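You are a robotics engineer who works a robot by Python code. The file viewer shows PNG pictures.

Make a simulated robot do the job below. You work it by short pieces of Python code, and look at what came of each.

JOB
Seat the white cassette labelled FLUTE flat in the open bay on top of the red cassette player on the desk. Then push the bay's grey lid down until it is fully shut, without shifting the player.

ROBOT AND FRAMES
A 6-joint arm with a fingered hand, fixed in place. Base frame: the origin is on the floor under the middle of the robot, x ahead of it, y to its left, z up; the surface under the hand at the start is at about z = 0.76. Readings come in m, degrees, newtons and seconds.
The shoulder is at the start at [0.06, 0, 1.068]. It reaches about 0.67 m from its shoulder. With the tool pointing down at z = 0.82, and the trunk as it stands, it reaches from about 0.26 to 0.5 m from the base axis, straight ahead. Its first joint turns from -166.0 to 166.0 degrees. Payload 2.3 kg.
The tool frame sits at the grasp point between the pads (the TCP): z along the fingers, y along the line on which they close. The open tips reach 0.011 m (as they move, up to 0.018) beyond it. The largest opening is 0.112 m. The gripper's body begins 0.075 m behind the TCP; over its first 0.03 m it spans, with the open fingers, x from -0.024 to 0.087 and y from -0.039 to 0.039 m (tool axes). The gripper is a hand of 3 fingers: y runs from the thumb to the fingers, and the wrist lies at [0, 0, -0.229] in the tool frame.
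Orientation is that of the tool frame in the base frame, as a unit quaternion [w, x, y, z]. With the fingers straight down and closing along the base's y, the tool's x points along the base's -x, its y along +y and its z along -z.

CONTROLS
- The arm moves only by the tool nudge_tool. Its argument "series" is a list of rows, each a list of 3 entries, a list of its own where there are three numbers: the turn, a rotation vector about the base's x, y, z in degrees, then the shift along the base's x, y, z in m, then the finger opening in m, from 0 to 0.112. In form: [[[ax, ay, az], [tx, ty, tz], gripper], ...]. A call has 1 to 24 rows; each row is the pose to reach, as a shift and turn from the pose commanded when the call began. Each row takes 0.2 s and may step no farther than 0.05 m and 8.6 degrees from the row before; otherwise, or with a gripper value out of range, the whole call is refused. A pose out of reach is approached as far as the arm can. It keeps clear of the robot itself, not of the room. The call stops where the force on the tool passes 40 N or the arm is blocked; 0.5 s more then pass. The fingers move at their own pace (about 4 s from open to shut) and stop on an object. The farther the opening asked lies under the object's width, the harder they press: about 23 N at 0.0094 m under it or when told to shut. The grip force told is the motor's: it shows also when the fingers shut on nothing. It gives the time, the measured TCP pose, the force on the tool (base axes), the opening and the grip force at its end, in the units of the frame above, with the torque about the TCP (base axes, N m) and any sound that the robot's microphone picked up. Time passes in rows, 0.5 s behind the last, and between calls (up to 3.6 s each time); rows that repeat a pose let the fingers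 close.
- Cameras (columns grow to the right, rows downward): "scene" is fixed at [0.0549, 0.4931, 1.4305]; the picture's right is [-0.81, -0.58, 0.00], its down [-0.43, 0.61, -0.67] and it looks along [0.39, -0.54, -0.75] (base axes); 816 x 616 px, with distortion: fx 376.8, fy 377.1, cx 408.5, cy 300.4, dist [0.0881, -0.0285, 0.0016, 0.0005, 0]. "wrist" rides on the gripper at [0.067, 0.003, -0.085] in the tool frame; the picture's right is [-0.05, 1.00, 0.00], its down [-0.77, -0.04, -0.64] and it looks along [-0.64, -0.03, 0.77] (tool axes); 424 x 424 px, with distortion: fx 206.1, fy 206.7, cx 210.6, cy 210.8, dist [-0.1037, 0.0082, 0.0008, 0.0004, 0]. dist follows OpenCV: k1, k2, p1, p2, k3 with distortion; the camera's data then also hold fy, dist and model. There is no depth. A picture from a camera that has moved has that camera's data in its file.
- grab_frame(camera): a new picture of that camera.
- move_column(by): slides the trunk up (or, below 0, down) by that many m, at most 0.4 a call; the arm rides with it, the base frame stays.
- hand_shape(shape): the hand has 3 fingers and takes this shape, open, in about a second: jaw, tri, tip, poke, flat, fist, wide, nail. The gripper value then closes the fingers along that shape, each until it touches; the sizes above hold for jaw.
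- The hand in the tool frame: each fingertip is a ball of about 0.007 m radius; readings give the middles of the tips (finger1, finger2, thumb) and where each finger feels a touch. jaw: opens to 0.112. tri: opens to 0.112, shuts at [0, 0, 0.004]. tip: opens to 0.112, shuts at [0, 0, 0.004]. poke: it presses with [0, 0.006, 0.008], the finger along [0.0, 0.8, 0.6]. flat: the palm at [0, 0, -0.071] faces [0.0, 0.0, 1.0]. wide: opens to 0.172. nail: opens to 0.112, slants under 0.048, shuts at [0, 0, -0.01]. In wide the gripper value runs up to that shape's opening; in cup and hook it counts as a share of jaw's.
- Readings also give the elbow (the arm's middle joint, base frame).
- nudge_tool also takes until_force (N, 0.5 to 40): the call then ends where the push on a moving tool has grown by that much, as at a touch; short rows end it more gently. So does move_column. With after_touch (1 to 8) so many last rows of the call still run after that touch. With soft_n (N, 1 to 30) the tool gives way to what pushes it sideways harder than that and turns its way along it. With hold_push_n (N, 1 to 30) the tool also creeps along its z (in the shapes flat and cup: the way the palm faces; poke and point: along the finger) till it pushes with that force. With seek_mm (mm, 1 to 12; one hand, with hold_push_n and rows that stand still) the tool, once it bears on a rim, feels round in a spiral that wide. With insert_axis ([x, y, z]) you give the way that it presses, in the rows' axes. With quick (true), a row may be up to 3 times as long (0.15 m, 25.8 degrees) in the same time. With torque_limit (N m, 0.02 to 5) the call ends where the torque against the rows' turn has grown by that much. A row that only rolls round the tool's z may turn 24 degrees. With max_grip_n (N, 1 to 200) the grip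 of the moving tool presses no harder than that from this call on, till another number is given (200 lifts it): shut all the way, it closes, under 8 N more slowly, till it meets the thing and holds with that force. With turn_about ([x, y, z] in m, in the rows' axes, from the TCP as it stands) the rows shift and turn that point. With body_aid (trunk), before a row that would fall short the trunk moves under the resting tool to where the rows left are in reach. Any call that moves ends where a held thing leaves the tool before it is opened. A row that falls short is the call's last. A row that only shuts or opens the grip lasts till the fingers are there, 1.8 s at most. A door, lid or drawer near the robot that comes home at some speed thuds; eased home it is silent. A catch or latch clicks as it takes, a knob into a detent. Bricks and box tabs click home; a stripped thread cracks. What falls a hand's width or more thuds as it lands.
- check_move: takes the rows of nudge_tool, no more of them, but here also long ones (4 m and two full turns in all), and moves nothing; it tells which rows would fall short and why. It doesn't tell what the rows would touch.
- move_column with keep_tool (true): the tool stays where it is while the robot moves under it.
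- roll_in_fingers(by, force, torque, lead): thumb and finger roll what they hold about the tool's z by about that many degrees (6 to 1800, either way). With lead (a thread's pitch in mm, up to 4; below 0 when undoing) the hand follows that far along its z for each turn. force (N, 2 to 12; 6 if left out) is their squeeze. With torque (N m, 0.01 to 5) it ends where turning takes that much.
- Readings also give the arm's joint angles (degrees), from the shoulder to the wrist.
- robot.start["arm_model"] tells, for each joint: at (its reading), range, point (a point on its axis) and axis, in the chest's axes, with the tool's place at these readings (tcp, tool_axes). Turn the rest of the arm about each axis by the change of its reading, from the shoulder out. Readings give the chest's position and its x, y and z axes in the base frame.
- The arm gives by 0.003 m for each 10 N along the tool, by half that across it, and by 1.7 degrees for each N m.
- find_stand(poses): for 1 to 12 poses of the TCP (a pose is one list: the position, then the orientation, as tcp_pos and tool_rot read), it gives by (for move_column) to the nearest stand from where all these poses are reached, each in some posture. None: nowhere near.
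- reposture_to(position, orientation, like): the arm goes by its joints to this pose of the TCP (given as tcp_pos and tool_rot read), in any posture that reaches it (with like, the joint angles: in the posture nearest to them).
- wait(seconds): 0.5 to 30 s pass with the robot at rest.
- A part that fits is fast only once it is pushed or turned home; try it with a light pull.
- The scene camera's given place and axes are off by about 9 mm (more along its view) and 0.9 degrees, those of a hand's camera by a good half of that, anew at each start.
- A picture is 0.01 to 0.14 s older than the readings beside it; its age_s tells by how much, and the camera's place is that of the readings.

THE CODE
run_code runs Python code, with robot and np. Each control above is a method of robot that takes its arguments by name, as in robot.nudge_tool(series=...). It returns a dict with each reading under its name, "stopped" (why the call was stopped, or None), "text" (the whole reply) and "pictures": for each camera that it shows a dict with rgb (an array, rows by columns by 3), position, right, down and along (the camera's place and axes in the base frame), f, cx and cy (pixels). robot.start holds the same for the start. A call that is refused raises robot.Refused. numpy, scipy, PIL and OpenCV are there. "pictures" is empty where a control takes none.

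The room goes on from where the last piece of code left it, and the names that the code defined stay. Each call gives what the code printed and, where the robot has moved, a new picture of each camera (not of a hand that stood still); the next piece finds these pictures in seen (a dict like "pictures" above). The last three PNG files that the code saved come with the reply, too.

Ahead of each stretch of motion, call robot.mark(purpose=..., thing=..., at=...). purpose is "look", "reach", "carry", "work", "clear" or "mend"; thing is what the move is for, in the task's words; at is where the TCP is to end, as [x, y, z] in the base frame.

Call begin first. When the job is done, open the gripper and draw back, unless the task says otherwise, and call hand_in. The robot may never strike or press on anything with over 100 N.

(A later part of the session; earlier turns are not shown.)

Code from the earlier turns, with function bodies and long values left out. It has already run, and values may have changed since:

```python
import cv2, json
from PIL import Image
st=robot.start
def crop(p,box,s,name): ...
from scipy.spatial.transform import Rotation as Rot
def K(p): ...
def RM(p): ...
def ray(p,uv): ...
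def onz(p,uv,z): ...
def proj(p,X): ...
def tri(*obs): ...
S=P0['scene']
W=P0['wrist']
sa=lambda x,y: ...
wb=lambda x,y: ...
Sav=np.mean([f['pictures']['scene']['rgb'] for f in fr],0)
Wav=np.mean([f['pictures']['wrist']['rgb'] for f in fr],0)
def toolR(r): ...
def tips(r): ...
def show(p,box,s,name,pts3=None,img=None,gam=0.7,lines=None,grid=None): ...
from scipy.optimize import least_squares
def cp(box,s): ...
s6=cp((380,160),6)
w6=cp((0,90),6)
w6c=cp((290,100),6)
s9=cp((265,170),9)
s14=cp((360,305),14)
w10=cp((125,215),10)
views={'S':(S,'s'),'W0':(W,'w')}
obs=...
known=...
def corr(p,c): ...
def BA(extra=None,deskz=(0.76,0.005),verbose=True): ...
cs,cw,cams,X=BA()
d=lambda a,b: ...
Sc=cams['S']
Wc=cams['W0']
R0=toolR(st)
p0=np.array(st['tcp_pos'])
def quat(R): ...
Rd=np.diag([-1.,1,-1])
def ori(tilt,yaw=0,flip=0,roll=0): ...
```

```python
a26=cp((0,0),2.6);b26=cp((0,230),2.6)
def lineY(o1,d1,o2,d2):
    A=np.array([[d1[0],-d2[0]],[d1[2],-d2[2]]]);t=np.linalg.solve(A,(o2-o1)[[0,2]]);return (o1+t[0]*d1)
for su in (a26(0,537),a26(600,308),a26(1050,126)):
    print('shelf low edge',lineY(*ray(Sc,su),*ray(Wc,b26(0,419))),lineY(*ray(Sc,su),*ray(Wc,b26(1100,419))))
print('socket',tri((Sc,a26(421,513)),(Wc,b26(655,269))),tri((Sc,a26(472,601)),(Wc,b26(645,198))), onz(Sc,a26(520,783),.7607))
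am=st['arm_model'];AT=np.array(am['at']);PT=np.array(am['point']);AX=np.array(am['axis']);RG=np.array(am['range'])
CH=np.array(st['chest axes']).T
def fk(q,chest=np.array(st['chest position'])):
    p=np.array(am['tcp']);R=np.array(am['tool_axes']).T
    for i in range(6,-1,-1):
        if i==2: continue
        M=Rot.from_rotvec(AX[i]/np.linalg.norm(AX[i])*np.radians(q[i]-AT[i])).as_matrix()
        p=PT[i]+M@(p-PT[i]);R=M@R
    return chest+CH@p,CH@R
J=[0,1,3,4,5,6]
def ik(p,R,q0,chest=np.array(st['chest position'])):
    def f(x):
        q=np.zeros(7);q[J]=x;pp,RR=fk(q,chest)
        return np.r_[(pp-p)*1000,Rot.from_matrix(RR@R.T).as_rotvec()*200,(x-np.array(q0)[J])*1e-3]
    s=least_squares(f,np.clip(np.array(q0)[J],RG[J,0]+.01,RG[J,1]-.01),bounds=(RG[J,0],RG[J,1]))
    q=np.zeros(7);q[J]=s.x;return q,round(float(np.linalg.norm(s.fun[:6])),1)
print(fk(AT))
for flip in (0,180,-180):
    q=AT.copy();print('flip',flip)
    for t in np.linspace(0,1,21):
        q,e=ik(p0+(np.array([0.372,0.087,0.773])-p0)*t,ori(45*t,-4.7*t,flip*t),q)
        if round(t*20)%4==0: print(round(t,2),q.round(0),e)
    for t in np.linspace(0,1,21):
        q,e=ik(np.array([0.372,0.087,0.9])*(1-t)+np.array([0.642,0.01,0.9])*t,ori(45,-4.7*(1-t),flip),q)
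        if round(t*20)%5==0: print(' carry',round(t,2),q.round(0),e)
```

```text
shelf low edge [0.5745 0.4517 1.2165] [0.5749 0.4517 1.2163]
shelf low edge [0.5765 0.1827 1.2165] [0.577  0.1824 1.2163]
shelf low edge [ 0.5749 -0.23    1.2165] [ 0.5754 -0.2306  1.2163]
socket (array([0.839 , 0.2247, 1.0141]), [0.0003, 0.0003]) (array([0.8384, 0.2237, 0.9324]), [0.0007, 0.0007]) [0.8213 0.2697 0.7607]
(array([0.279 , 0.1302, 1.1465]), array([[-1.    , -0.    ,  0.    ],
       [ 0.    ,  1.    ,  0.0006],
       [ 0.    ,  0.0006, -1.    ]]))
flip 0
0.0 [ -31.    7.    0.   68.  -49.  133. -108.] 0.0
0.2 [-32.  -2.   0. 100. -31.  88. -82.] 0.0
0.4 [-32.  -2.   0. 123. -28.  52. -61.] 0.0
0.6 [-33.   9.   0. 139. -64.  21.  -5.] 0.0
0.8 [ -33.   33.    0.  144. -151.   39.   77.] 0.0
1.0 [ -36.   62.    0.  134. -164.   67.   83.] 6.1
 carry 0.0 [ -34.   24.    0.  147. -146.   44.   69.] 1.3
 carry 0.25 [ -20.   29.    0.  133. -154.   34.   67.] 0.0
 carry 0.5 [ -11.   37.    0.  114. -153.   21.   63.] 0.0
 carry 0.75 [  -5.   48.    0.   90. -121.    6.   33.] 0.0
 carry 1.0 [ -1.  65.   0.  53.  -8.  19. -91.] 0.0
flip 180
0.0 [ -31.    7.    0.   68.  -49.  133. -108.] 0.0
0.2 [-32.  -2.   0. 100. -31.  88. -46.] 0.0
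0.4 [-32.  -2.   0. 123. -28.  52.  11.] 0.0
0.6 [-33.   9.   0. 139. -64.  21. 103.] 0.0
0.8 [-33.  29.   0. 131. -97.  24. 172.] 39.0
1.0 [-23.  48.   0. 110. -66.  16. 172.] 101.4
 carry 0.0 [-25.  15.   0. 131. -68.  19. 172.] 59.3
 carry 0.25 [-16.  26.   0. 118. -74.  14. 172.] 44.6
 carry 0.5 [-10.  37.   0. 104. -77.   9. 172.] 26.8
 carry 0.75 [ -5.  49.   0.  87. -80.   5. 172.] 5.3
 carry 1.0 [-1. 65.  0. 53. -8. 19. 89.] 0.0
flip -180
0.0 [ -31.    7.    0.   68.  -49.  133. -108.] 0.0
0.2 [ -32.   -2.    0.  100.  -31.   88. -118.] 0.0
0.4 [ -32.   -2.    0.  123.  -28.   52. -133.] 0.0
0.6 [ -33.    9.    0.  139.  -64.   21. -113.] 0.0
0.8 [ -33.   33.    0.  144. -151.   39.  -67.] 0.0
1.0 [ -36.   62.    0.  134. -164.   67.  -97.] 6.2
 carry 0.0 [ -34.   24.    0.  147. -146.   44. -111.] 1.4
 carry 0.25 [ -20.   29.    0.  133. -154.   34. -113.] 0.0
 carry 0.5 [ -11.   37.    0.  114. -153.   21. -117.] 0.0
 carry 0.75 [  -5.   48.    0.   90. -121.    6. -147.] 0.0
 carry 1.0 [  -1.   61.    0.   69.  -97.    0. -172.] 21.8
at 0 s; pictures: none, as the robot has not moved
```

```python
cmd={'p':p0.copy(),'R':R0.copy()}
def rows_from(poses):
    return [[np.degrees(Rot.from_matrix(R@cmd['R'].T).as_rotvec()).tolist(),(np.array(p)-cmd['p']).tolist(),float(g)] for p,R,g in poses]
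for t in (36,38,40,42,44):
    Rg=ori(t,-4.7,5)
    poses=[([0.372,0.087,0.83],Rg,.112),([0.375,0.087,0.775],Rg,.112),([0.39,0.087,0.83],Rg,.1),([0.48,0.08,0.92],ori(t,-8,5),.1),([0.57,0.05,0.94],ori(t,-6,5),.1),([0.643,0.01,0.93],ori(t,0,5),.1),([0.643,0.01,0.877],ori(t,0,5),.1)]
    print(t,robot.check_move(series=rows_from(poses))['text'])
    q=AT.copy();pp,RR=p0,R0
    for p,R,g in poses:
        for s in np.linspace(0,1,6)[1:]:
            q,e=ik(pp+(np.array(p)-pp)*s,Rot.from_rotvec(Rot.from_matrix(R@RR.T).as_rotvec()*s).as_matrix()@RR,q)
        pp,RR=np.array(p),R;print('   ',p,q.round(0),e)
for t in (60,65,70,75,80,90):
    print(t,robot.check_move(series=rows_from([([0.6,0.01,1.0],ori(50,0,0),.1),([0.71,0.01,0.99],ori(t,0,-90),.1),([0.71,0.01,0.965],ori(t,0,-90),.1)]))['text'])
```

```text
36 would fall short: row 6, 7 (row 6: the arm is stretched; short by 0.01 m and 1.0 degrees; no clear posture reaches the last pose from here; it does with the tool turned by [-1.0, -15.0, -1.0] degrees about the base axes; with body_aid the robot looks for a place from which the rows are in reach)
fingertips at the last pose, as now bent (base frame): [[0.643, 0.071, 0.871], [0.659, 0.07, 0.883], [0.642, -0.054, 0.871]]
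    [0.372, 0.087, 0.83] [ -29.   39.    0.  139. -156.   41.   83.] 0.0
    [0.375, 0.087, 0.775] [ -29.   55.    0.  132. -164.   49.   88.] 1.0
    [0.39, 0.087, 0.83] [ -27.   40.    0.  135. -154.   37.   81.] 0.0
    [0.48, 0.08, 0.92] [-19.  31.   0. 109. -71.  20.  -3.] 0.0
    [0.57, 0.05, 0.94] [-10.  46.   0.  75. -29.  30. -61.] 0.0
    [0.643, 0.01, 0.93] [ -1.  77.   0.  16. -17.  59. -99.] 5.3
    [0.643, 0.01, 0.877] [ -1.  84.   0.  16. -15.  52. -97.] 3.7
38 every row is in reach
fingertips at the last pose, as now bent (base frame): [[0.644, 0.071, 0.871], [0.659, 0.07, 0.883], [0.642, -0.054, 0.871]]
    [0.372, 0.087, 0.83] [ -30.   41.    0.  140. -158.   45.   84.] 0.0
    [0.375, 0.087, 0.775] [ -30.   57.    0.  133. -164.   53.   88.] 2.3
    [0.39, 0.087, 0.83] [ -27.   41.    0.  136. -157.   41.   82.] 0.0
    [0.48, 0.08, 0.92] [-20.  31.   0. 111. -84.  19.  11.] 0.0
    [0.57, 0.05, 0.94] [-10.  45.   0.  78. -33.  26. -54.] 0.0
    [0.643, 0.01, 0.93] [ -1.  77.   0.  16. -16.  58. -99.] 0.4
    [0.643, 0.01, 0.877] [ -1.  80.   0.  24. -13.  44. -94.] 0.0
40 would fall short: row 2 (row 2: joint 4 at its end (1 is at the shoulder); short by 0.01 m and 1.0 degrees; another posture of the arm reaches the last pose; with body_aid the robot looks for a place from which the rows are in reach)
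fingertips at the last pose, as now bent (base frame): [[0.644, 0.071, 0.871], [0.659, 0.07, 0.884], [0.643, -0.054, 0.871]]
    [0.372, 0.087, 0.83] [ -31.   42.    0.  141. -160.   50.   85.] 0.0
    [0.375, 0.087, 0.775] [ -31.   58.    0.  133. -164.   57.   88.] 3.5
    [0.39, 0.087, 0.83] [ -28.   43.    0.  137. -159.   46.   83.] 0.0
    [0.48, 0.08, 0.92] [-20.  31.   0. 113. -97.  20.  24.] 0.0
    [0.57, 0.05, 0.94] [-10.  44.   0.  81. -39.  22. -46.] 0.0
    [0.643, 0.01, 0.93] [ -1.  69.   0.  34. -13.  43. -94.] 0.0
    [0.643, 0.01, 0.877] [ -1.  75.   0.  36. -10.  34. -91.] 0.0
42 would fall short: row 2 (row 2: joint 4 at its end (1 is at the shoulder); short by 0.028 m and 0.0 degrees; another posture of the arm reaches the last pose; with body_aid the robot looks for a place from which the rows are in reach)
fingertips at the last pose, as now bent (base frame): [[0.644, 0.071, 0.871], [0.659, 0.07, 0.884], [0.643, -0.054, 0.871]]
    [0.372, 0.087, 0.83] [ -32.   44.    0.  142. -161.   54.   85.] 0.0
    [0.375, 0.087, 0.775] [ -33.   59.    0.  133. -164.   61.   87.] 4.6
    [0.39, 0.087, 0.83] [ -29.   44.    0.  138. -160.   51.   83.] 0.0
    [0.48, 0.08, 0.92] [ -21.   31.    0.  115. -108.   22.   35.] 0.0
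    [0.57, 0.05, 0.94] [-10.  43.   0.  84. -48.  18. -35.] 0.0
    [0.643, 0.01, 0.93] [ -1.  65.   0.  43. -11.  35. -91.] 0.0
    [0.643, 0.01, 0.877] [ -1.  72.   0.  44.  -9.  26. -89.] 0.0
44 would fall short: row 2 (row 2: joint 4 at its end (1 is at the shoulder); short by 0.037 m and 0.0 degrees; another posture of the arm reaches the last pose; with body_aid the robot looks for a place from which the rows are in reach)
fingertips at the last pose, as now bent (base frame): [[0.644, 0.071, 0.871], [0.659, 0.07, 0.885], [0.643, -0.054, 0.871]]
    [0.372, 0.087, 0.83] [ -33.   45.    0.  143. -162.   59.   86.] 0.0
    [0.375, 0.087, 0.775] [ -34.   61.    0.  133. -164.   65.   87.] 5.5
    [0.39, 0.087, 0.83] [ -30.   45.    0.  139. -162.   55.   83.] 0.0
    [0.48, 0.08, 0.92] [ -21.   31.    0.  117. -118.   25.   43.] 0.0
    [0.57, 0.05, 0.94] [-11.  43.   0.  87. -61.  16. -21.] 0.0
    [0.643, 0.01, 0.93] [ -1.  63.   0.  49.  -9.  28. -89.] 0.0
    [0.643, 0.01, 0.877] [ -1.  70.   0.  49.  -8.  20. -86.] 0.0
60 would fall short: row 2, 3 (row 2: the arm is stretched; short by 0.016 m and 12.0 degrees; no clear posture reaches the last pose from here; with body_aid the robot looks for a place from which the rows are in reach)
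fingertips at the last pose, as now bent (base frame): [[0.684, -0.001, 0.909], [0.684, 0.019, 0.909], [0.746, 0.009, 1.018]]
65 would fall short: row 2 (row 2: joint 6 at its end (1 is at the shoulder); short by 0.004 m and 2.0 degrees; no clear posture reaches the last pose from here; with body_aid the robot looks for a place from which the rows are in reach)
fingertips at the last pose, as now bent (base frame): [[0.689, -0.001, 0.907], [0.689, 0.019, 0.907], [0.742, 0.009, 1.021]]
70 every row is in reach
fingertips at the last pose, as now bent (base frame): [[0.695, -0.001, 0.906], [0.695, 0.019, 0.906], [0.737, 0.009, 1.023]]
75 would fall short: row 2, 3 (row 2: joint 4 at its end (1 is at the shoulder); short by 0.003 m and 4.0 degrees; the last pose is in reach with the trunk moved by -0.05 m; with body_aid the robot looks for a place from which the rows are in reach)
fingertips at the last pose, as now bent (base frame): [[0.7, -0.001, 0.904], [0.7, 0.019, 0.904], [0.731, 0.009, 1.025]]
80 would fall short: row 2, 3 (row 2: joint 4 at its end (1 is at the shoulder); short by 0.012 m and 11.0 degrees; the last pose is in reach with the trunk moved by 0.05 m; with body_aid the robot looks for a place from which the rows are in reach)
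fingertips at the last pose, as now bent (base frame): [[0.705, -0.001, 0.904], [0.705, 0.019, 0.904], [0.726, 0.009, 1.027]]
90 would fall short: row 2, 3 (row 2: joint 4 at its end (1 is at the shoulder); short by 0.023 m and 22.0 degrees; another posture of the arm reaches the last pose; with body_aid the robot looks for a place from which the rows are in reach)
fingertips at the last pose, as now bent (base frame): [[0.716, -0.001, 0.904], [0.716, 0.019, 0.904], [0.715, 0.009, 1.029]]
at 0 s; pictures: scene, wrist
```

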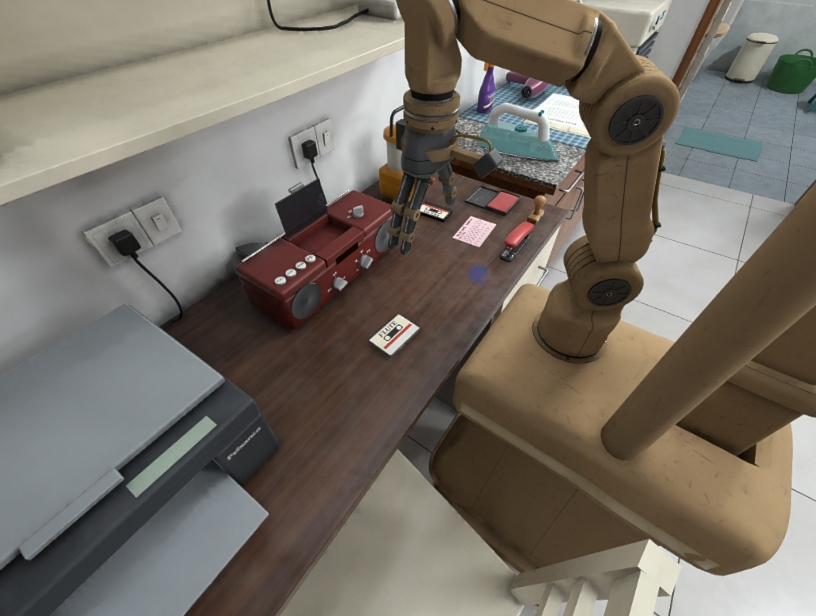

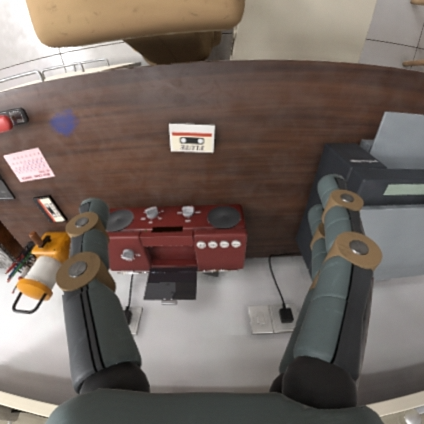

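```python
from scipy.interpolate import PchipInterpolator, CubicSpline
cmd={'p':p0.copy(),'R':Rd.copy(),'g':.112}
def path(wps,n,ease=True):
    P=[cmd['p']]+[np.array(w[0],float) for w in wps]
    V=[np.zeros(3)]+[Rot.from_matrix(w[1]@cmd['R'].T).as_rotvec() for w in wps]
    G=[cmd['g']]+[w[2] for w in wps]
    s=np.r_[0,np.cumsum([max(np.linalg.norm(P[i+1]-P[i]),0.3*np.linalg.norm(V[i+1]-V[i]),1e-4) for i in range(len(wps))])];s/=s[-1]
    f=PchipInterpolator(s,np.c_[P,V,G])
    t=np.linspace(0,1,n+1)[1:]
    u=0.25*t+0.75*(3*t**2-2*t**3) if ease else t
    return [(y[:3],Rot.from_rotvec(y[3:6]).as_matrix()@cmd['R'],float(np.clip(y[6],0,.112))) for y in f(u)]
last=st
def go(poses,**kw):
    global last
    r=robot.nudge_tool(series=rows_from(poses),**kw);last=r
    if r['stopped'] is None: cmd.update(p=np.array(poses[-1][0],float),R=poses[-1][1],g=poses[-1][2])
    else: cmd.update(p=np.array(r['tcp_pos']),R=toolR(r),g=poses[-1][2])
    print(r['text']);return r
def sim(poses):
    q=np.array(last['joint angles'])
    for p,R,g in poses:
        q,e=ik(np.array(p),R,q,np.array(last['chest position']));print(np.array(p),q.round(0),e,round(g,4))
    print(robot.check_move(series=rows_from(poses))['text'])
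Rg=ori(34,-4.75,5)
pinch=np.array([0.0052,0,0.0042])
cc=np.mean([X[n] for n in('cFL','cFR','cNL','cNR')],0)
pg=np.array([cc[0],cc[1],0.769])-Rg@pinch
print(pg)
poses=path([([0.36,0.10,0.97],ori(18,-5,3),.112),(pg+[-0.003,0,0.05],Rg,.112)],16)
sim(poses)
```

```text
[0.3769 0.086  0.7754]
[0.2831 0.1304 1.1389] [ -31.    7.    0.   70.  -46.  128. -105.] 0.0 0.112
[0.291  0.1278 1.1274] [ -30.    6.    0.   74.  -42.  121. -101.] 0.0 0.112
[0.3011 0.1243 1.1119] [-29.   6.   0.  80. -39. 112. -96.] 0.0 0.112
[0.3127 0.1203 1.093 ] [-28.   5.   0.  85. -35. 102. -91.] 0.0 0.112
[0.3248 0.116  1.0711] [-27.   5.   0.  92. -31.  92. -85.] 0.0 0.112
[0.3365 0.1116 1.0468] [-26.   5.   0.  98. -28.  80. -80.] 0.0 0.112
[0.3469 0.1072 1.0208] [-25.   6.   0. 105. -26.  68. -74.] 0.0 0.112
[0.3551 0.1032 0.9937] [-25.   7.   0. 112. -25.  56. -67.] 0.0 0.112
[0.3606 0.0995 0.9662] [-25.   9.   0. 118. -26.  43. -57.] 0.0 0.112
[0.3647 0.0962 0.9389] [-25.  12.   0. 124. -32.  31. -44.] 0.0 0.112
[0.3682 0.0934 0.9125] [-25.  17.   0. 129. -48.  20. -21.] 0.0 0.112
[0.3709 0.0909 0.8879] [-26.  22.   0. 133. -86.  16.  20.] 0.0 0.112
[0.3726 0.089  0.866 ] [ -26.   27.    0.  135. -123.   19.   57.] 0.0 0.112
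[0.3735 0.0875 0.8477] [ -27.   33.    0.  136. -142.   26.   73.] 0.0 0.112
[0.3739 0.0865 0.8339] [ -27.   37.    0.  137. -151.   33.   80.] 0.0 0.112
[0.3739 0.086  0.8254] [ -27.   40.    0.  137. -155.   37.   83.] 0.0 0.112
every row is in reach
fingertips at the last pose, as now bent (base frame): [[0.379, 0.147, 0.819], [0.396, 0.144, 0.83], [0.368, 0.022, 0.82]]
at 0 s; pictures: scene, wrist
```

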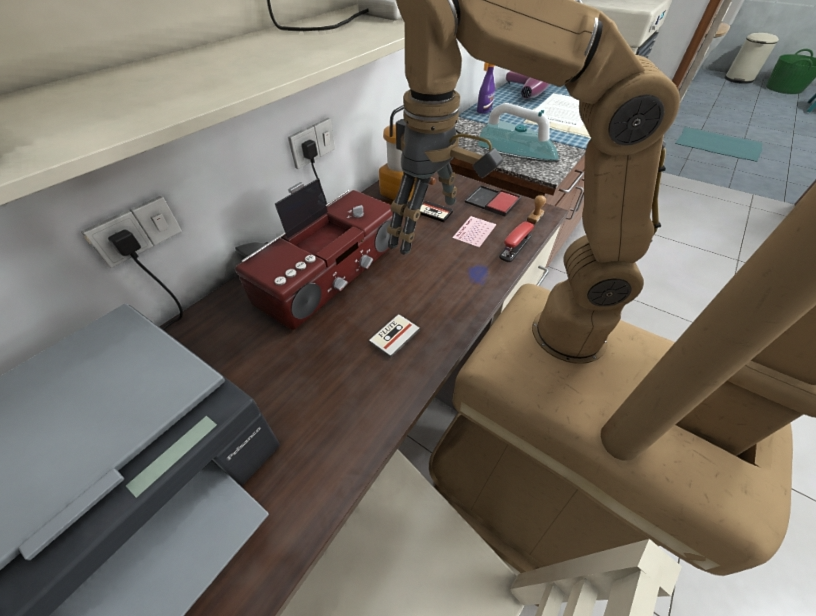

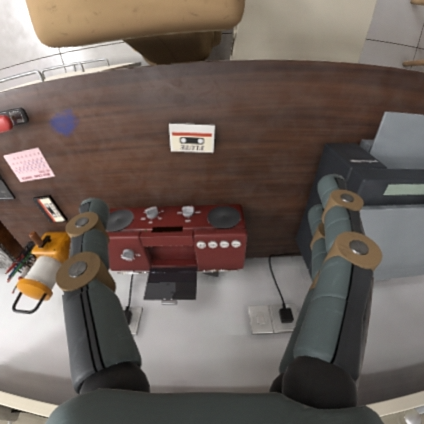

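```python
poses=path([([0.36,0.10,0.97],ori(20,-6,3),.112),(pg+[-0.003,0,0.05],Rg,.112)],22)
robot.mark(purpose='reach',thing='white cassette labelled FLUTE',at=pg.tolist())
r=go(poses)
print(cmd['p'],np.degrees(Rot.from_matrix(toolR(r)@Rg.T).as_rotvec()),tips(r))
def avg(cam,n=6):
    fr=[robot.grab_frame(camera=cam)['pictures'][cam] for i in range(n)]
    p=dict(fr[-1]);p['rgb']=np.mean([f['rgb'] for f in fr],0).astype(np.uint8);return p
W1=avg('wrist');S1=avg('scene');r1=r
cq=[X[n] for n in('cFL','cFR','cNR','cNL','cFL')]
show(corr(W1,cw),(60,0,360,230),4,'a.png',np.r_[tips(r),cq,[X['hubL'],X['hubR']]])
show(corr(S1,cs),(340,240,480,370),8,'b.png',np.r_[tips(r),cq])
show(corr(W1,cw),(60,170,360,360),4,'c.png',[X[n] for n in('dispTL','dispTR','dispBL','dispBR','barNL','barNR','lidTL','lidTR','btn1','btn4')])
```

```text
time_s: 5.4
tcp_pos: [0.3734, 0.0844, 0.8264]
tool_rot: [0.29, 0.082, 0.954, 0.002]
force: [0.0, 0.0, -1.0]
ft_torque: [-0.04, -0.01, 0.03]
width: 0.112
gripper_force: 0.0
shape: jaw
fingertips: [[0.0103, 0.0621, 0.005], [-0.0092, 0.0623, 0.0052], [0.0004, -0.0624, 0.004]]
joint angles: [-26.2, 39.5, 0.0, 137.5, -156.1, 36.2, 83.1]
elbow: [0.2106, 0.0744, 1.2233]
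joints allow a turn about the tool's z of: [90.0, -250.0]
trunk travel left (down, up): [-0.423, 0.167]
chest position: [-0.0008, 0.0017, 1.0678]
chest axes: [[1.0, 0.0, 0.0005], [0.0, 1.0, -0.0015], [-0.0005, 0.0015, 1.0]]
[0.3739 0.086  0.8254] [ 0.1951  0.2848 -0.0233] [[0.3774 0.1471 0.8197]
 [0.3935 0.1442 0.8304]
 [0.3656 0.0227 0.8196]]
at 5 s; pictures: scene, wrist, a.png, b.png, c.png
```

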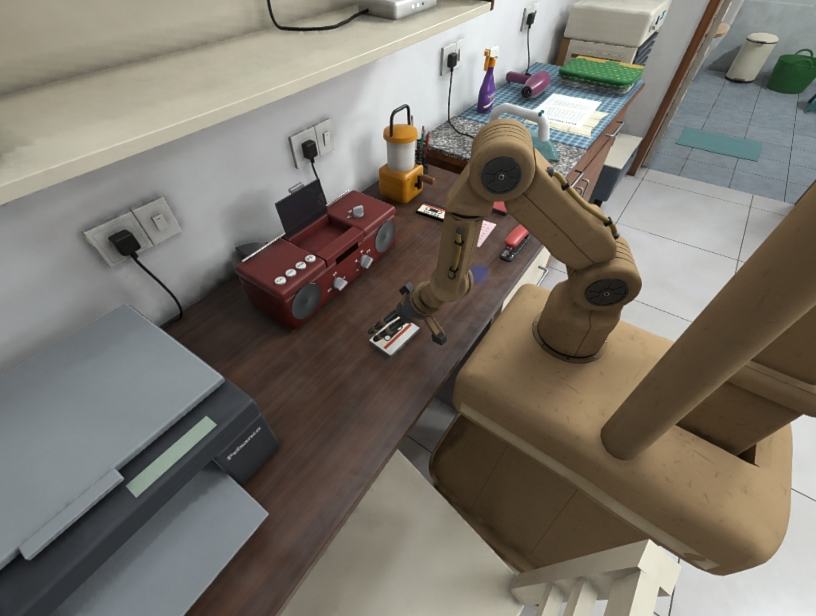

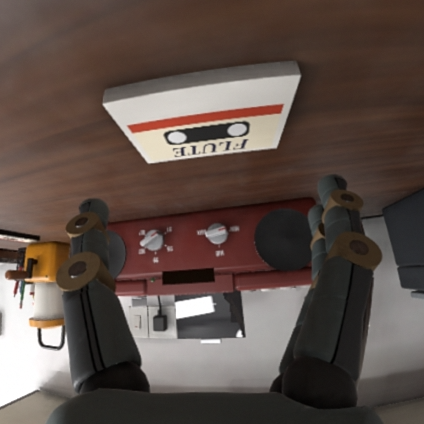

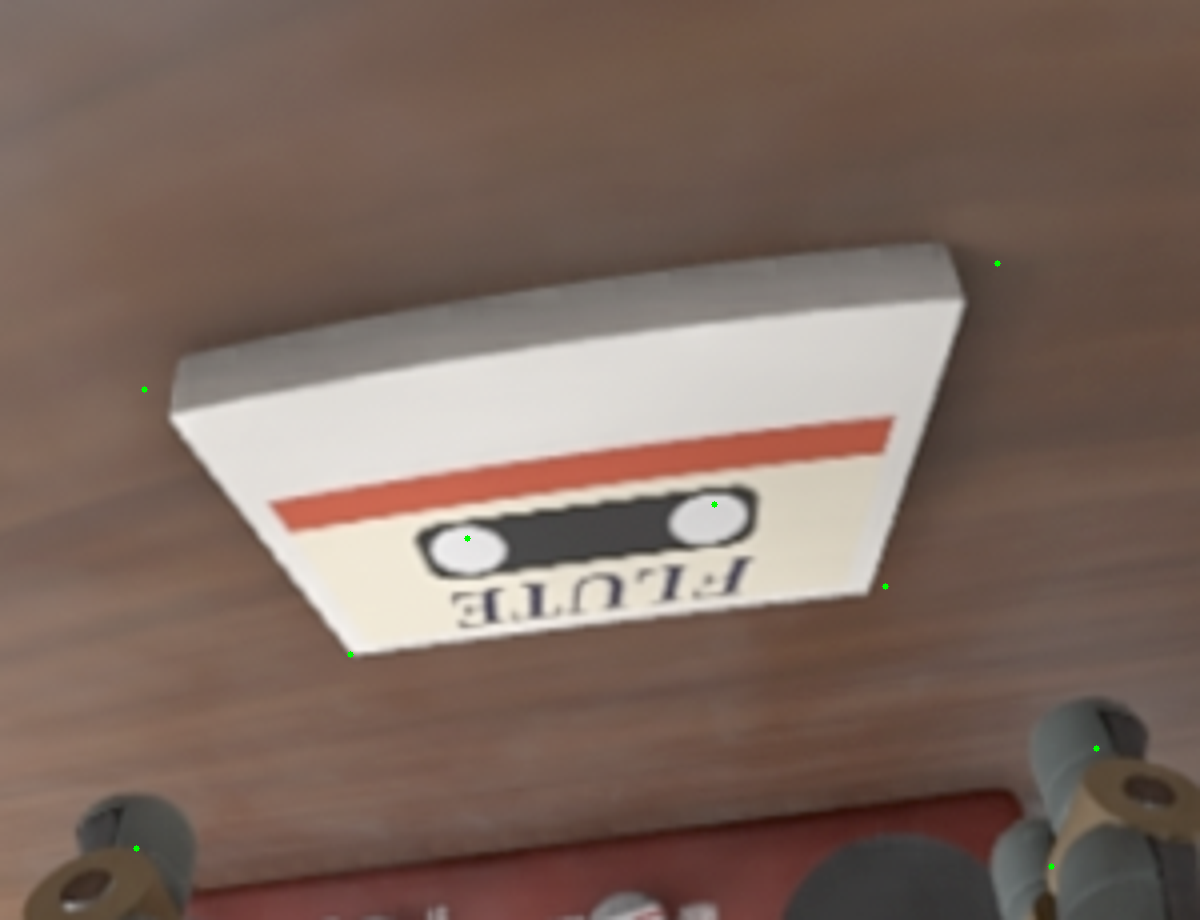

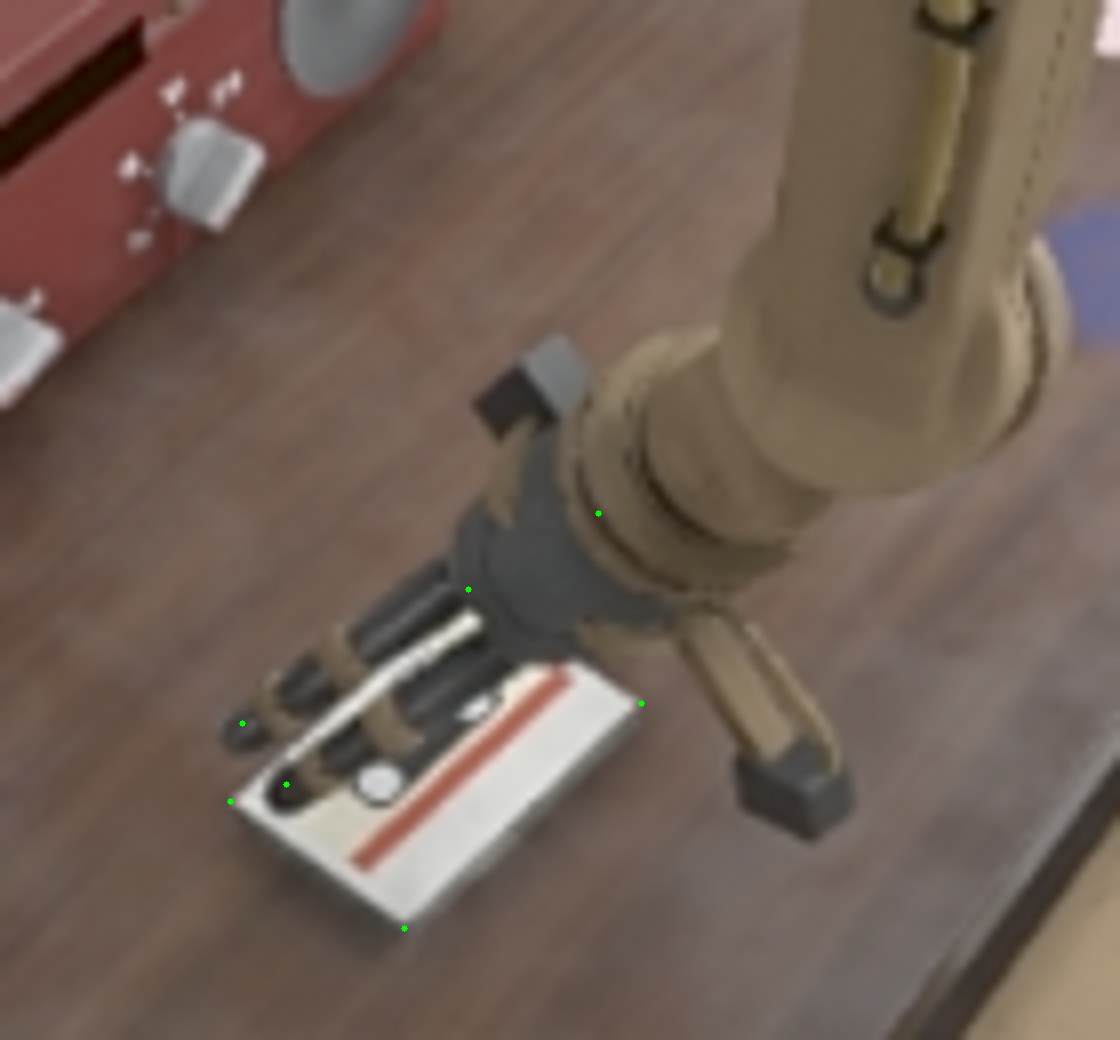

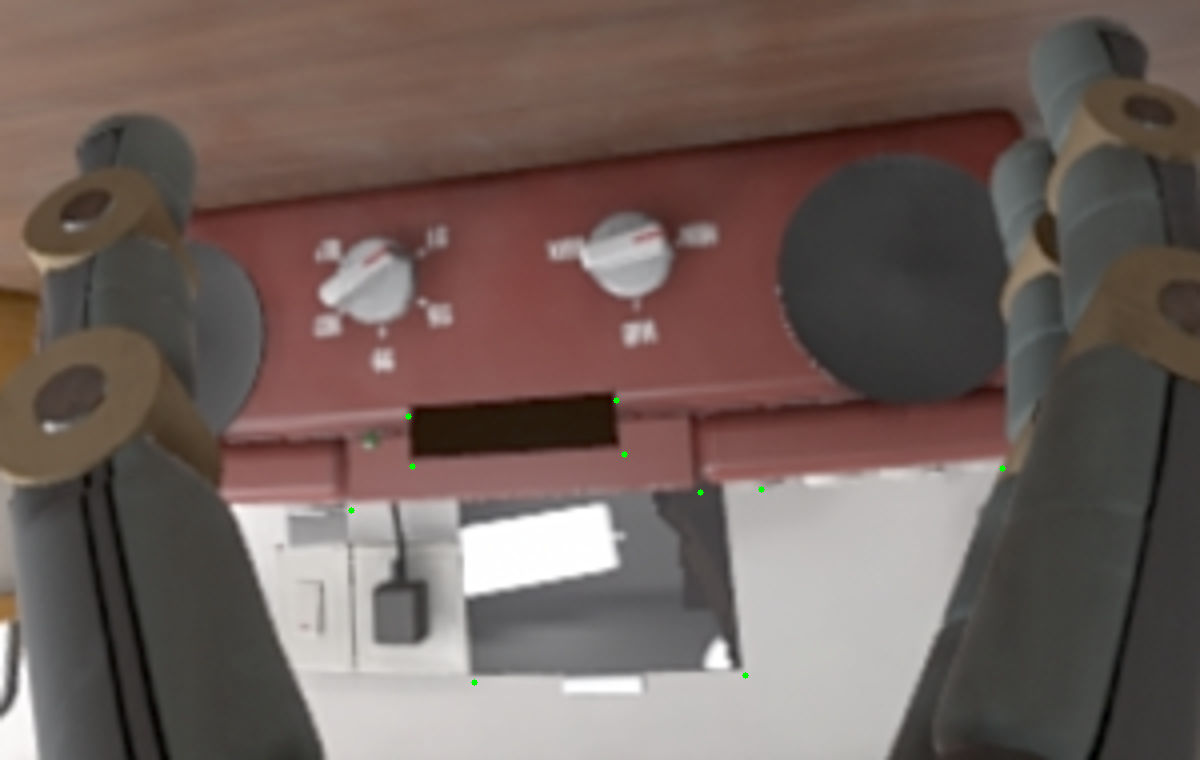

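```python
a4=cp((60,0),4);c4=cp((60,170),4);b8=cp((340,240),8)
views['W1']=(W1,'w')
for n,u in {'cFL':a4(868,594),'cFR':a4(356,656),'cNR':a4(170,415),'cNL':a4(965,297),'hubL':a4(708,520),'hubR':a4(468,550),
 'dispBL':c4(616,393),'dispBR':c4(410,407),'dispTL':c4(620,446),'dispTR':c4(412,459),'barNL':c4(693,484),'barNR':c4(347,501),'lidTL':c4(742,669),'lidTR':c4(470,675)}.items(): obs[n]['W1']=u
obs['sock1']={'S':a26(421,513),'W0':b26(655,269)};obs['sock2']={'S':a26(472,601),'W0':b26(645,198)}
obs['sock3']={'S':a26(817,328),'W1':c4(354,671)}
known+= [('S',tips(r1)[0],b8(287,793)),('S',tips(r1)[1],b8(243,731))]
# the blurred far corners were picked too far out: pull them in by 0.6 px
for v in('S','W0'):
    m=np.mean([obs[n][v] for n in('cFL','cFR','cNL','cNR')],0)
    for n in('cFL','cFR','cNL','cNR'):
        u=np.array(obs[n][v]);obs[n][v]=tuple(u-0.6*(u-m)/np.linalg.norm(u-m))
cs,cw,cams,X=BA()
print(d('cFL','cFR'),d('cNL','cNR'),d('cFL','cNL'),d('cFR','cNR'),'bay',d('barNL','barNR'),d('barFL','barFR'),d('backL','backR'),d('barFL','backL'),d('barFR','backR'))
for n,u in(('cNL',a4(943,242)),('cNR',a4(180,360))):
    o,dd=ray(cams['W1'],u);t=(X[n]-o)[:2]@dd[:2]/(dd[:2]@dd[:2]);print(o+t*dd,X[n])
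```

```text
cost 11.899632898758517 scene [ 0.0029 -0.0049 -0.0143] [1.1262 0.1471 0.1457] wrist [ 0.0015 -0.0034  0.0046] [-0.5555  0.0159 -0.1759]
cFL [0.4142 0.1313 0.7711] [0.2, 0.1, 0.1]
cFR [0.4061 0.0332 0.7711] [0.1, 0.3, 0.1]
cNR [0.3425 0.0391 0.7712] [0.3, 0.3, 0.1]
cNL [0.3509 0.1367 0.7711] [0.1, 0.2, 0.1]
hubL [0.3847 0.1035 0.7712] [0.1, 0.3, 0.1]
hubR [0.3813 0.0652 0.7712] [0.0, 0.2, 0.1]
lidTL [0.7026 0.0754 0.9807] [0.1, 0.0, 0.1]
lidTR [ 0.7002 -0.0578  0.9806] [0.6, 0.5, 0.4]
btn1 [0.6036 0.1804 0.8874] [0.0, 0.0]
btn4 [0.6038 0.0935 0.8874] [0.1, 0.1]
dispTL [0.5718 0.0488 0.8682] [0.1, 0.2, 0.1]
dispTR [ 0.5726 -0.0296  0.8684] [0.2, 0.1, 0.1]
dispBL [0.5743 0.0477 0.85  ] [0.4, 0.4, 0.4]
dispBR [ 0.5756 -0.0317  0.8499] [0.7, 0.4, 0.3]
barNL [0.5744 0.073  0.8827] [0.1, 0.2, 0.2]
barNR [ 0.576  -0.0574  0.8829] [0.5, 0.7, 0.4]
barFL [0.61   0.0709 0.883 ] [0.4, 0.5]
barFR [ 0.6106 -0.0577  0.883 ] [0.2, 0.2]
floorFR [ 0.6909 -0.0552  0.8638] [0.1, 0.1]
backR [ 0.6963 -0.0575  0.883 ] [0.3, 0.3]
backL [0.6946 0.073  0.8829] [0.1, 0.1]
p1 [ 0.4588 -0.3058  0.7603] [0.4, 0.3]
p2 [ 0.4672 -0.4326  0.7603] [0.2, 0.2]
p3 [ 0.3823 -0.4371  0.7603] [0.2, 0.1]
p4 [ 0.3722 -0.3104  0.7603] [0.3, 0.3]
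blot [ 0.3213 -0.2081  0.7604] [0.3, 0.2]
prn [0.3115 0.4845 0.8091] [0.3, 0.4]
sock1 [0.8436 0.2243 1.0175] [0.1, 0.1]
sock2 [0.8435 0.2231 0.9352] [0.2, 0.3]
sock3 [ 0.8396 -0.1947  1.0203] [0.3, 0.3]
[array([-0. , -0.3]), array([-0.1, -0.1]), array([-0.4,  0.4]), array([-0.1, -0.6]), array([ 0.1, -0.5]), array([ 1.5, -0.1]), array([ 0.7, -0.3]), array([ 0.7, -0.1])]
0.0985 0.098 0.0635 0.0639 bay 0.1304 0.1287 0.1305 0.0846 0.0857
[0.351  0.1365 0.7612] [0.3509 0.1367 0.7711]
[0.3426 0.0391 0.7617] [0.3425 0.0391 0.7712]
at 5 s; pictures: none, as the robot has not moved
```

```python
t=tips(last);mid=(t[0]+t[2])/2
dl=np.array([0.378,0.0852,0.7665])-mid
print(dl)
pA=cmd['p']+dl
poses=path([(pA+[0,0,0.018],Rg,.109),(pA,Rg,.109)],14)
print(robot.check_move(series=rows_from(poses))['text'])
robot.mark(purpose='reach',thing='white cassette labelled FLUTE',at=pA.tolist())
r=go(poses,until_force=2.5)
print(cmd['p'],tips(r))
W2=avg('wrist');S2=avg('scene');r2=r
cq=[X[n] for n in('cFL','cFR','cNR','cNL','cFL')]
show(corr(W2,cw),(50,110,390,280),4,'a.png',np.r_[tips(r),cq,[X['hubL'],X['hubR']]])
show(corr(S2,cs),(350,280,470,380),8,'b.png',np.r_[tips(r),cq])
```

```text
[ 0.0065  0.0003 -0.0532]
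every row is in reach
fingertips at the last pose, as now bent (base frame): [[0.386, 0.147, 0.766], [0.402, 0.144, 0.777], [0.374, 0.023, 0.766]]
time_s: 8.6
tcp_pos: [0.3821, 0.0844, 0.774]
tool_rot: [0.291, 0.081, 0.953, 0.002]
force: [0.4, 1.1, 2.0]
ft_torque: [-0.11, 0.0, -0.02]
width: 0.1099
gripper_force: 0.1
shape: jaw
fingertips: [[0.0107, 0.0612, 0.0059], [-0.0094, 0.06, 0.0055], [0.0, -0.063, 0.0035]]
touch: [-, -, [0.0038, -0.0692, 0.0092]]
joint angles: [-25.6, 54.5, 0.0, 129.9, -164.1, 43.8, 87.5]
elbow: [0.2449, 0.0862, 1.1742]
joints allow a turn about the tool's z of: [80.0, -260.0]
trunk travel left (down, up): [-0.423, 0.167]
chest position: [-0.0009, 0.0018, 1.0678]
chest axes: [[1.0, 0.0, 0.0005], [0.0, 1.0, -0.0016], [-0.0005, 0.0016, 1.0]]
[0.3805 0.0863 0.7722] [[0.386  0.1462 0.7663]
 [0.402  0.1419 0.7777]
 [0.3744 0.0221 0.7679]]
at 9 s; pictures: scene, wrist, a.png, b.png
```

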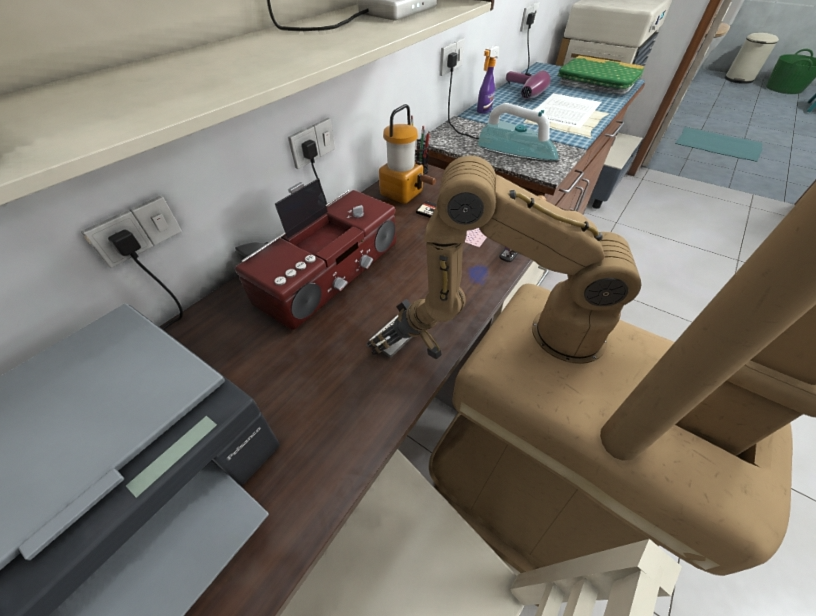

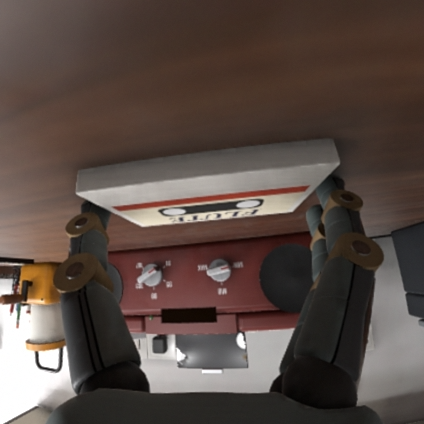

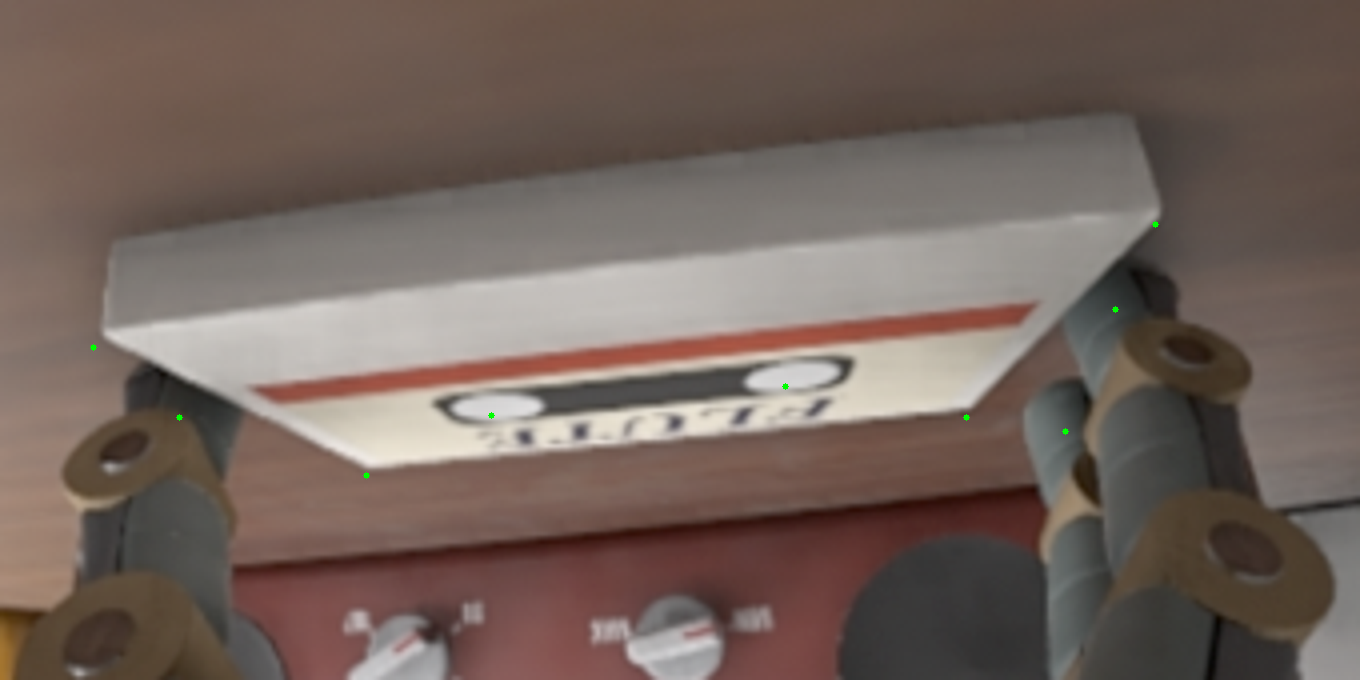

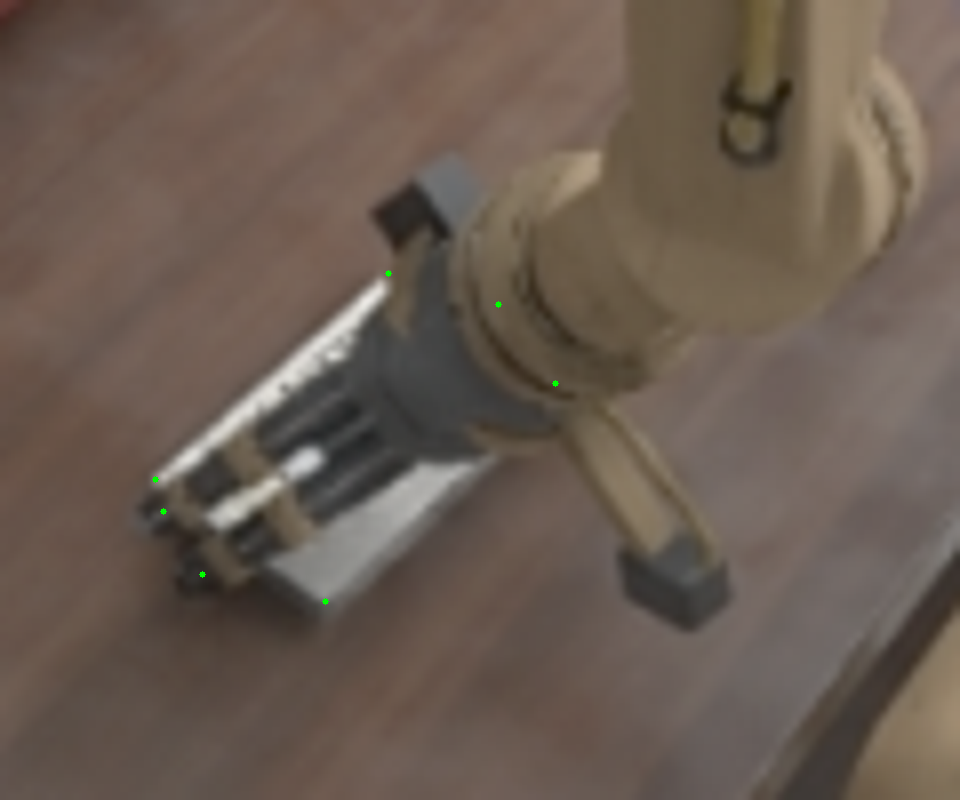

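```python
pB=cmd['p']+[-0.0015,0.001,0.0008]
poses=[(cmd['p']+(pB-cmd['p'])*0.6,Rg,.102),(pB,Rg,.096),(pB,Rg,.092),(pB,Rg,.092)]
r=go(poses)
print(cmd['p'],tips(r))
W3=avg('wrist');S3=avg('scene');r3=r
show(corr(W3,cw),(50,110,390,280),4,'a.png',np.r_[tips(r),cq,[X['hubL'],X['hubR']]])
show(corr(S3,cs),(350,280,470,380),8,'b.png',np.r_[tips(r),cq])
```

```text
time_s: 10.2
tcp_pos: [0.3802, 0.0861, 0.7745]
tool_rot: [0.291, 0.082, 0.953, -0.002]
force: [0.2, -1.1, 3.4]
mean force: [-0.24, -1.45, 4.08]
ft_torque: [-0.13, -0.01, 0.02]
width: 0.0967
gripper_force: 14.1
shape: jaw
fingertips: [[0.0102, 0.0551, 0.0047], [-0.0102, 0.0495, 0.0068], [0.0007, -0.0527, 0.0052]]
touch: [[0.0091, 0.0508, 0.0049], [-0.0083, 0.0511, 0.0118], [0.0008, -0.0511, 0.0035]]
joint angles: [-26.2, 54.2, 0.0, 130.3, -163.1, 44.0, 87.0]
elbow: [0.2435, 0.0891, 1.1785]
joints allow a turn about the tool's z of: [80.0, -260.0]
trunk travel left (down, up): [-0.423, 0.167]
chest position: [-0.0011, 0.0016, 1.0678]
chest axes: [[1.0, 0.0, 0.0007], [0.0, 1.0, -0.0014], [-0.0007, 0.0014, 1.0]]
[0.379  0.0873 0.773 ] [[0.3832 0.1418 0.7674]
 [0.4001 0.133  0.7767]
 [0.3742 0.0339 0.7675]]
at 10 s; pictures: scene, wrist, a.png, b.png
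```

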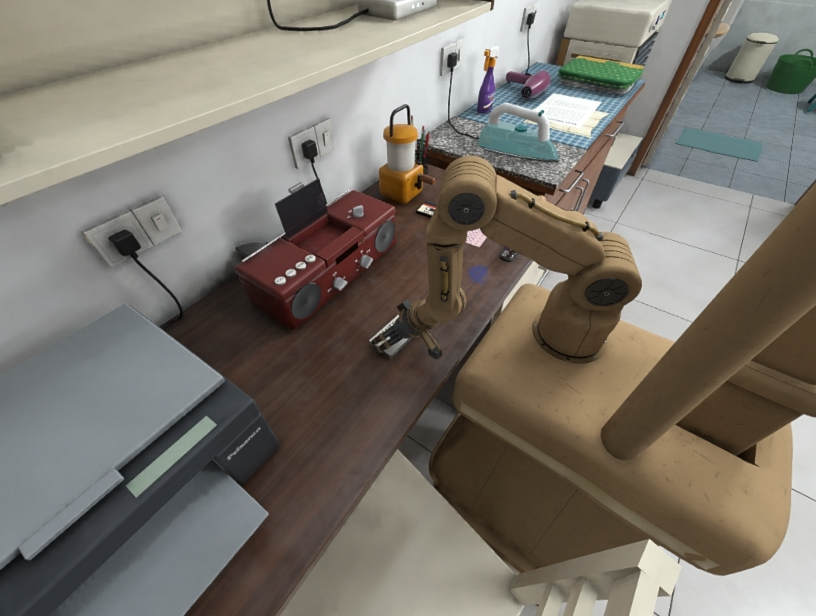

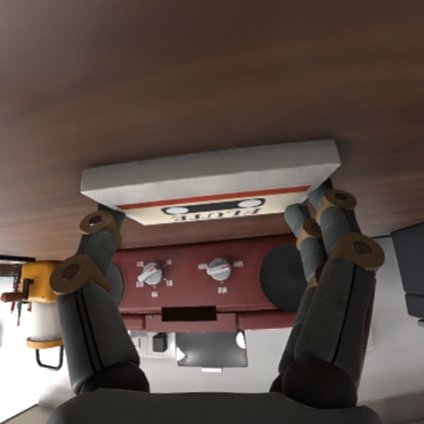

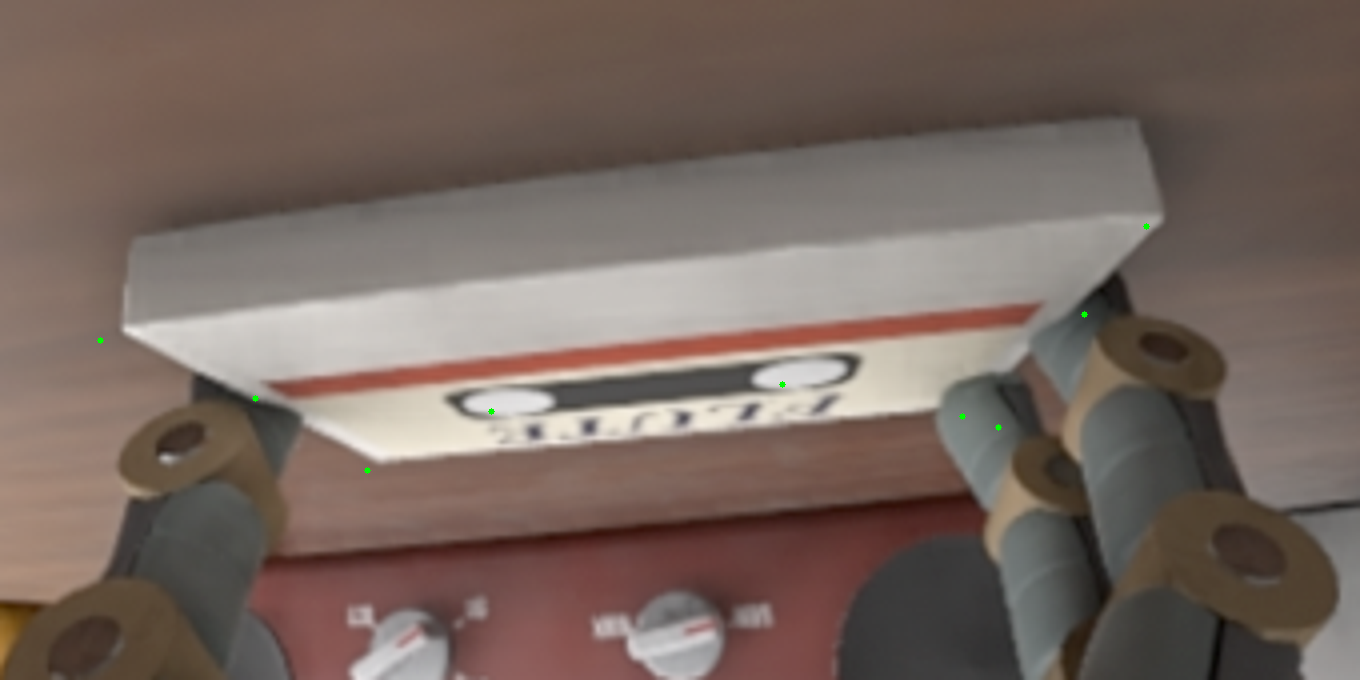

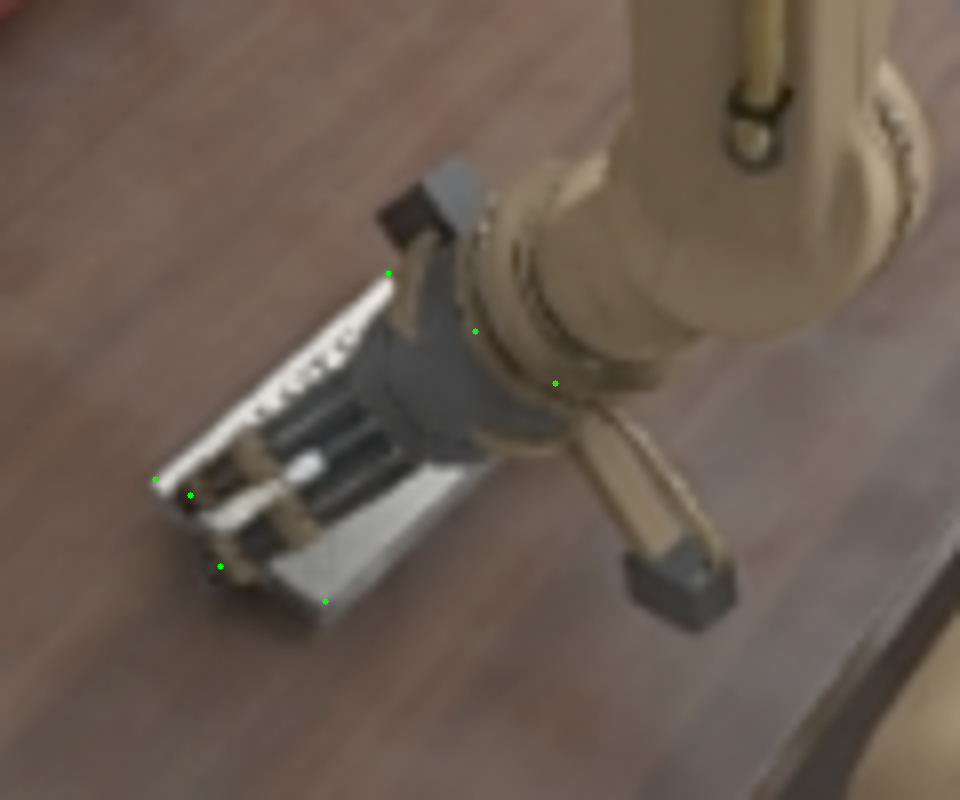

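```python
robot.mark(purpose='carry',thing='white cassette labelled FLUTE',at=[0.65,0.008,0.879])
poses=path([(pB+[0.002,0,0.012],Rg,.092),(pB+[0.012,0,0.04],Rg,.092)],5)
r=go(poses)
print(cmd['p'],tips(r))
W4=avg('wrist');S4=avg('scene');r4=r
show(corr(W4,cw),(50,110,390,280),4,'a.png',tips(r))
show(corr(S4,cs),(340,260,470,370),8,'b.png',tips(r))
```

```text
time_s: 11.7
tcp_pos: [0.3915, 0.0853, 0.8147]
tool_rot: [0.291, 0.082, 0.953, 0.0]
force: [0.1, -0.1, 0.1]
ft_torque: [0.02, 0.01, 0.02]
width: 0.0945
gripper_force: 6.4
shape: jaw
fingertips: [[0.0101, 0.0559, 0.0049], [-0.01, 0.0499, 0.0062], [-0.0008, -0.053, 0.0042]]
touch: [[0.009, 0.0521, 0.0036], [-0.0067, 0.051, 0.0111], [0.0001, -0.0476, 0.0016]]
joint angles: [-24.8, 43.7, 0.0, 131.8, -155.7, 34.8, 81.8]
elbow: [0.2218, 0.0751, 1.2122]
joints allow a turn about the tool's z of: [90.0, -250.0]
trunk travel left (down, up): [-0.423, 0.167]
chest position: [-0.0007, 0.0018, 1.0678]
chest axes: [[1.0, 0.0, 0.0004], [0.0, 1.0, -0.0016], [-0.0004, 0.0016, 1.0]]
[0.391  0.0873 0.813 ] [[0.3947 0.1418 0.8077]
 [0.4109 0.1327 0.8175]
 [0.3862 0.0327 0.8091]]
at 12 s; pictures: scene, wrist, a.png, b.png
```

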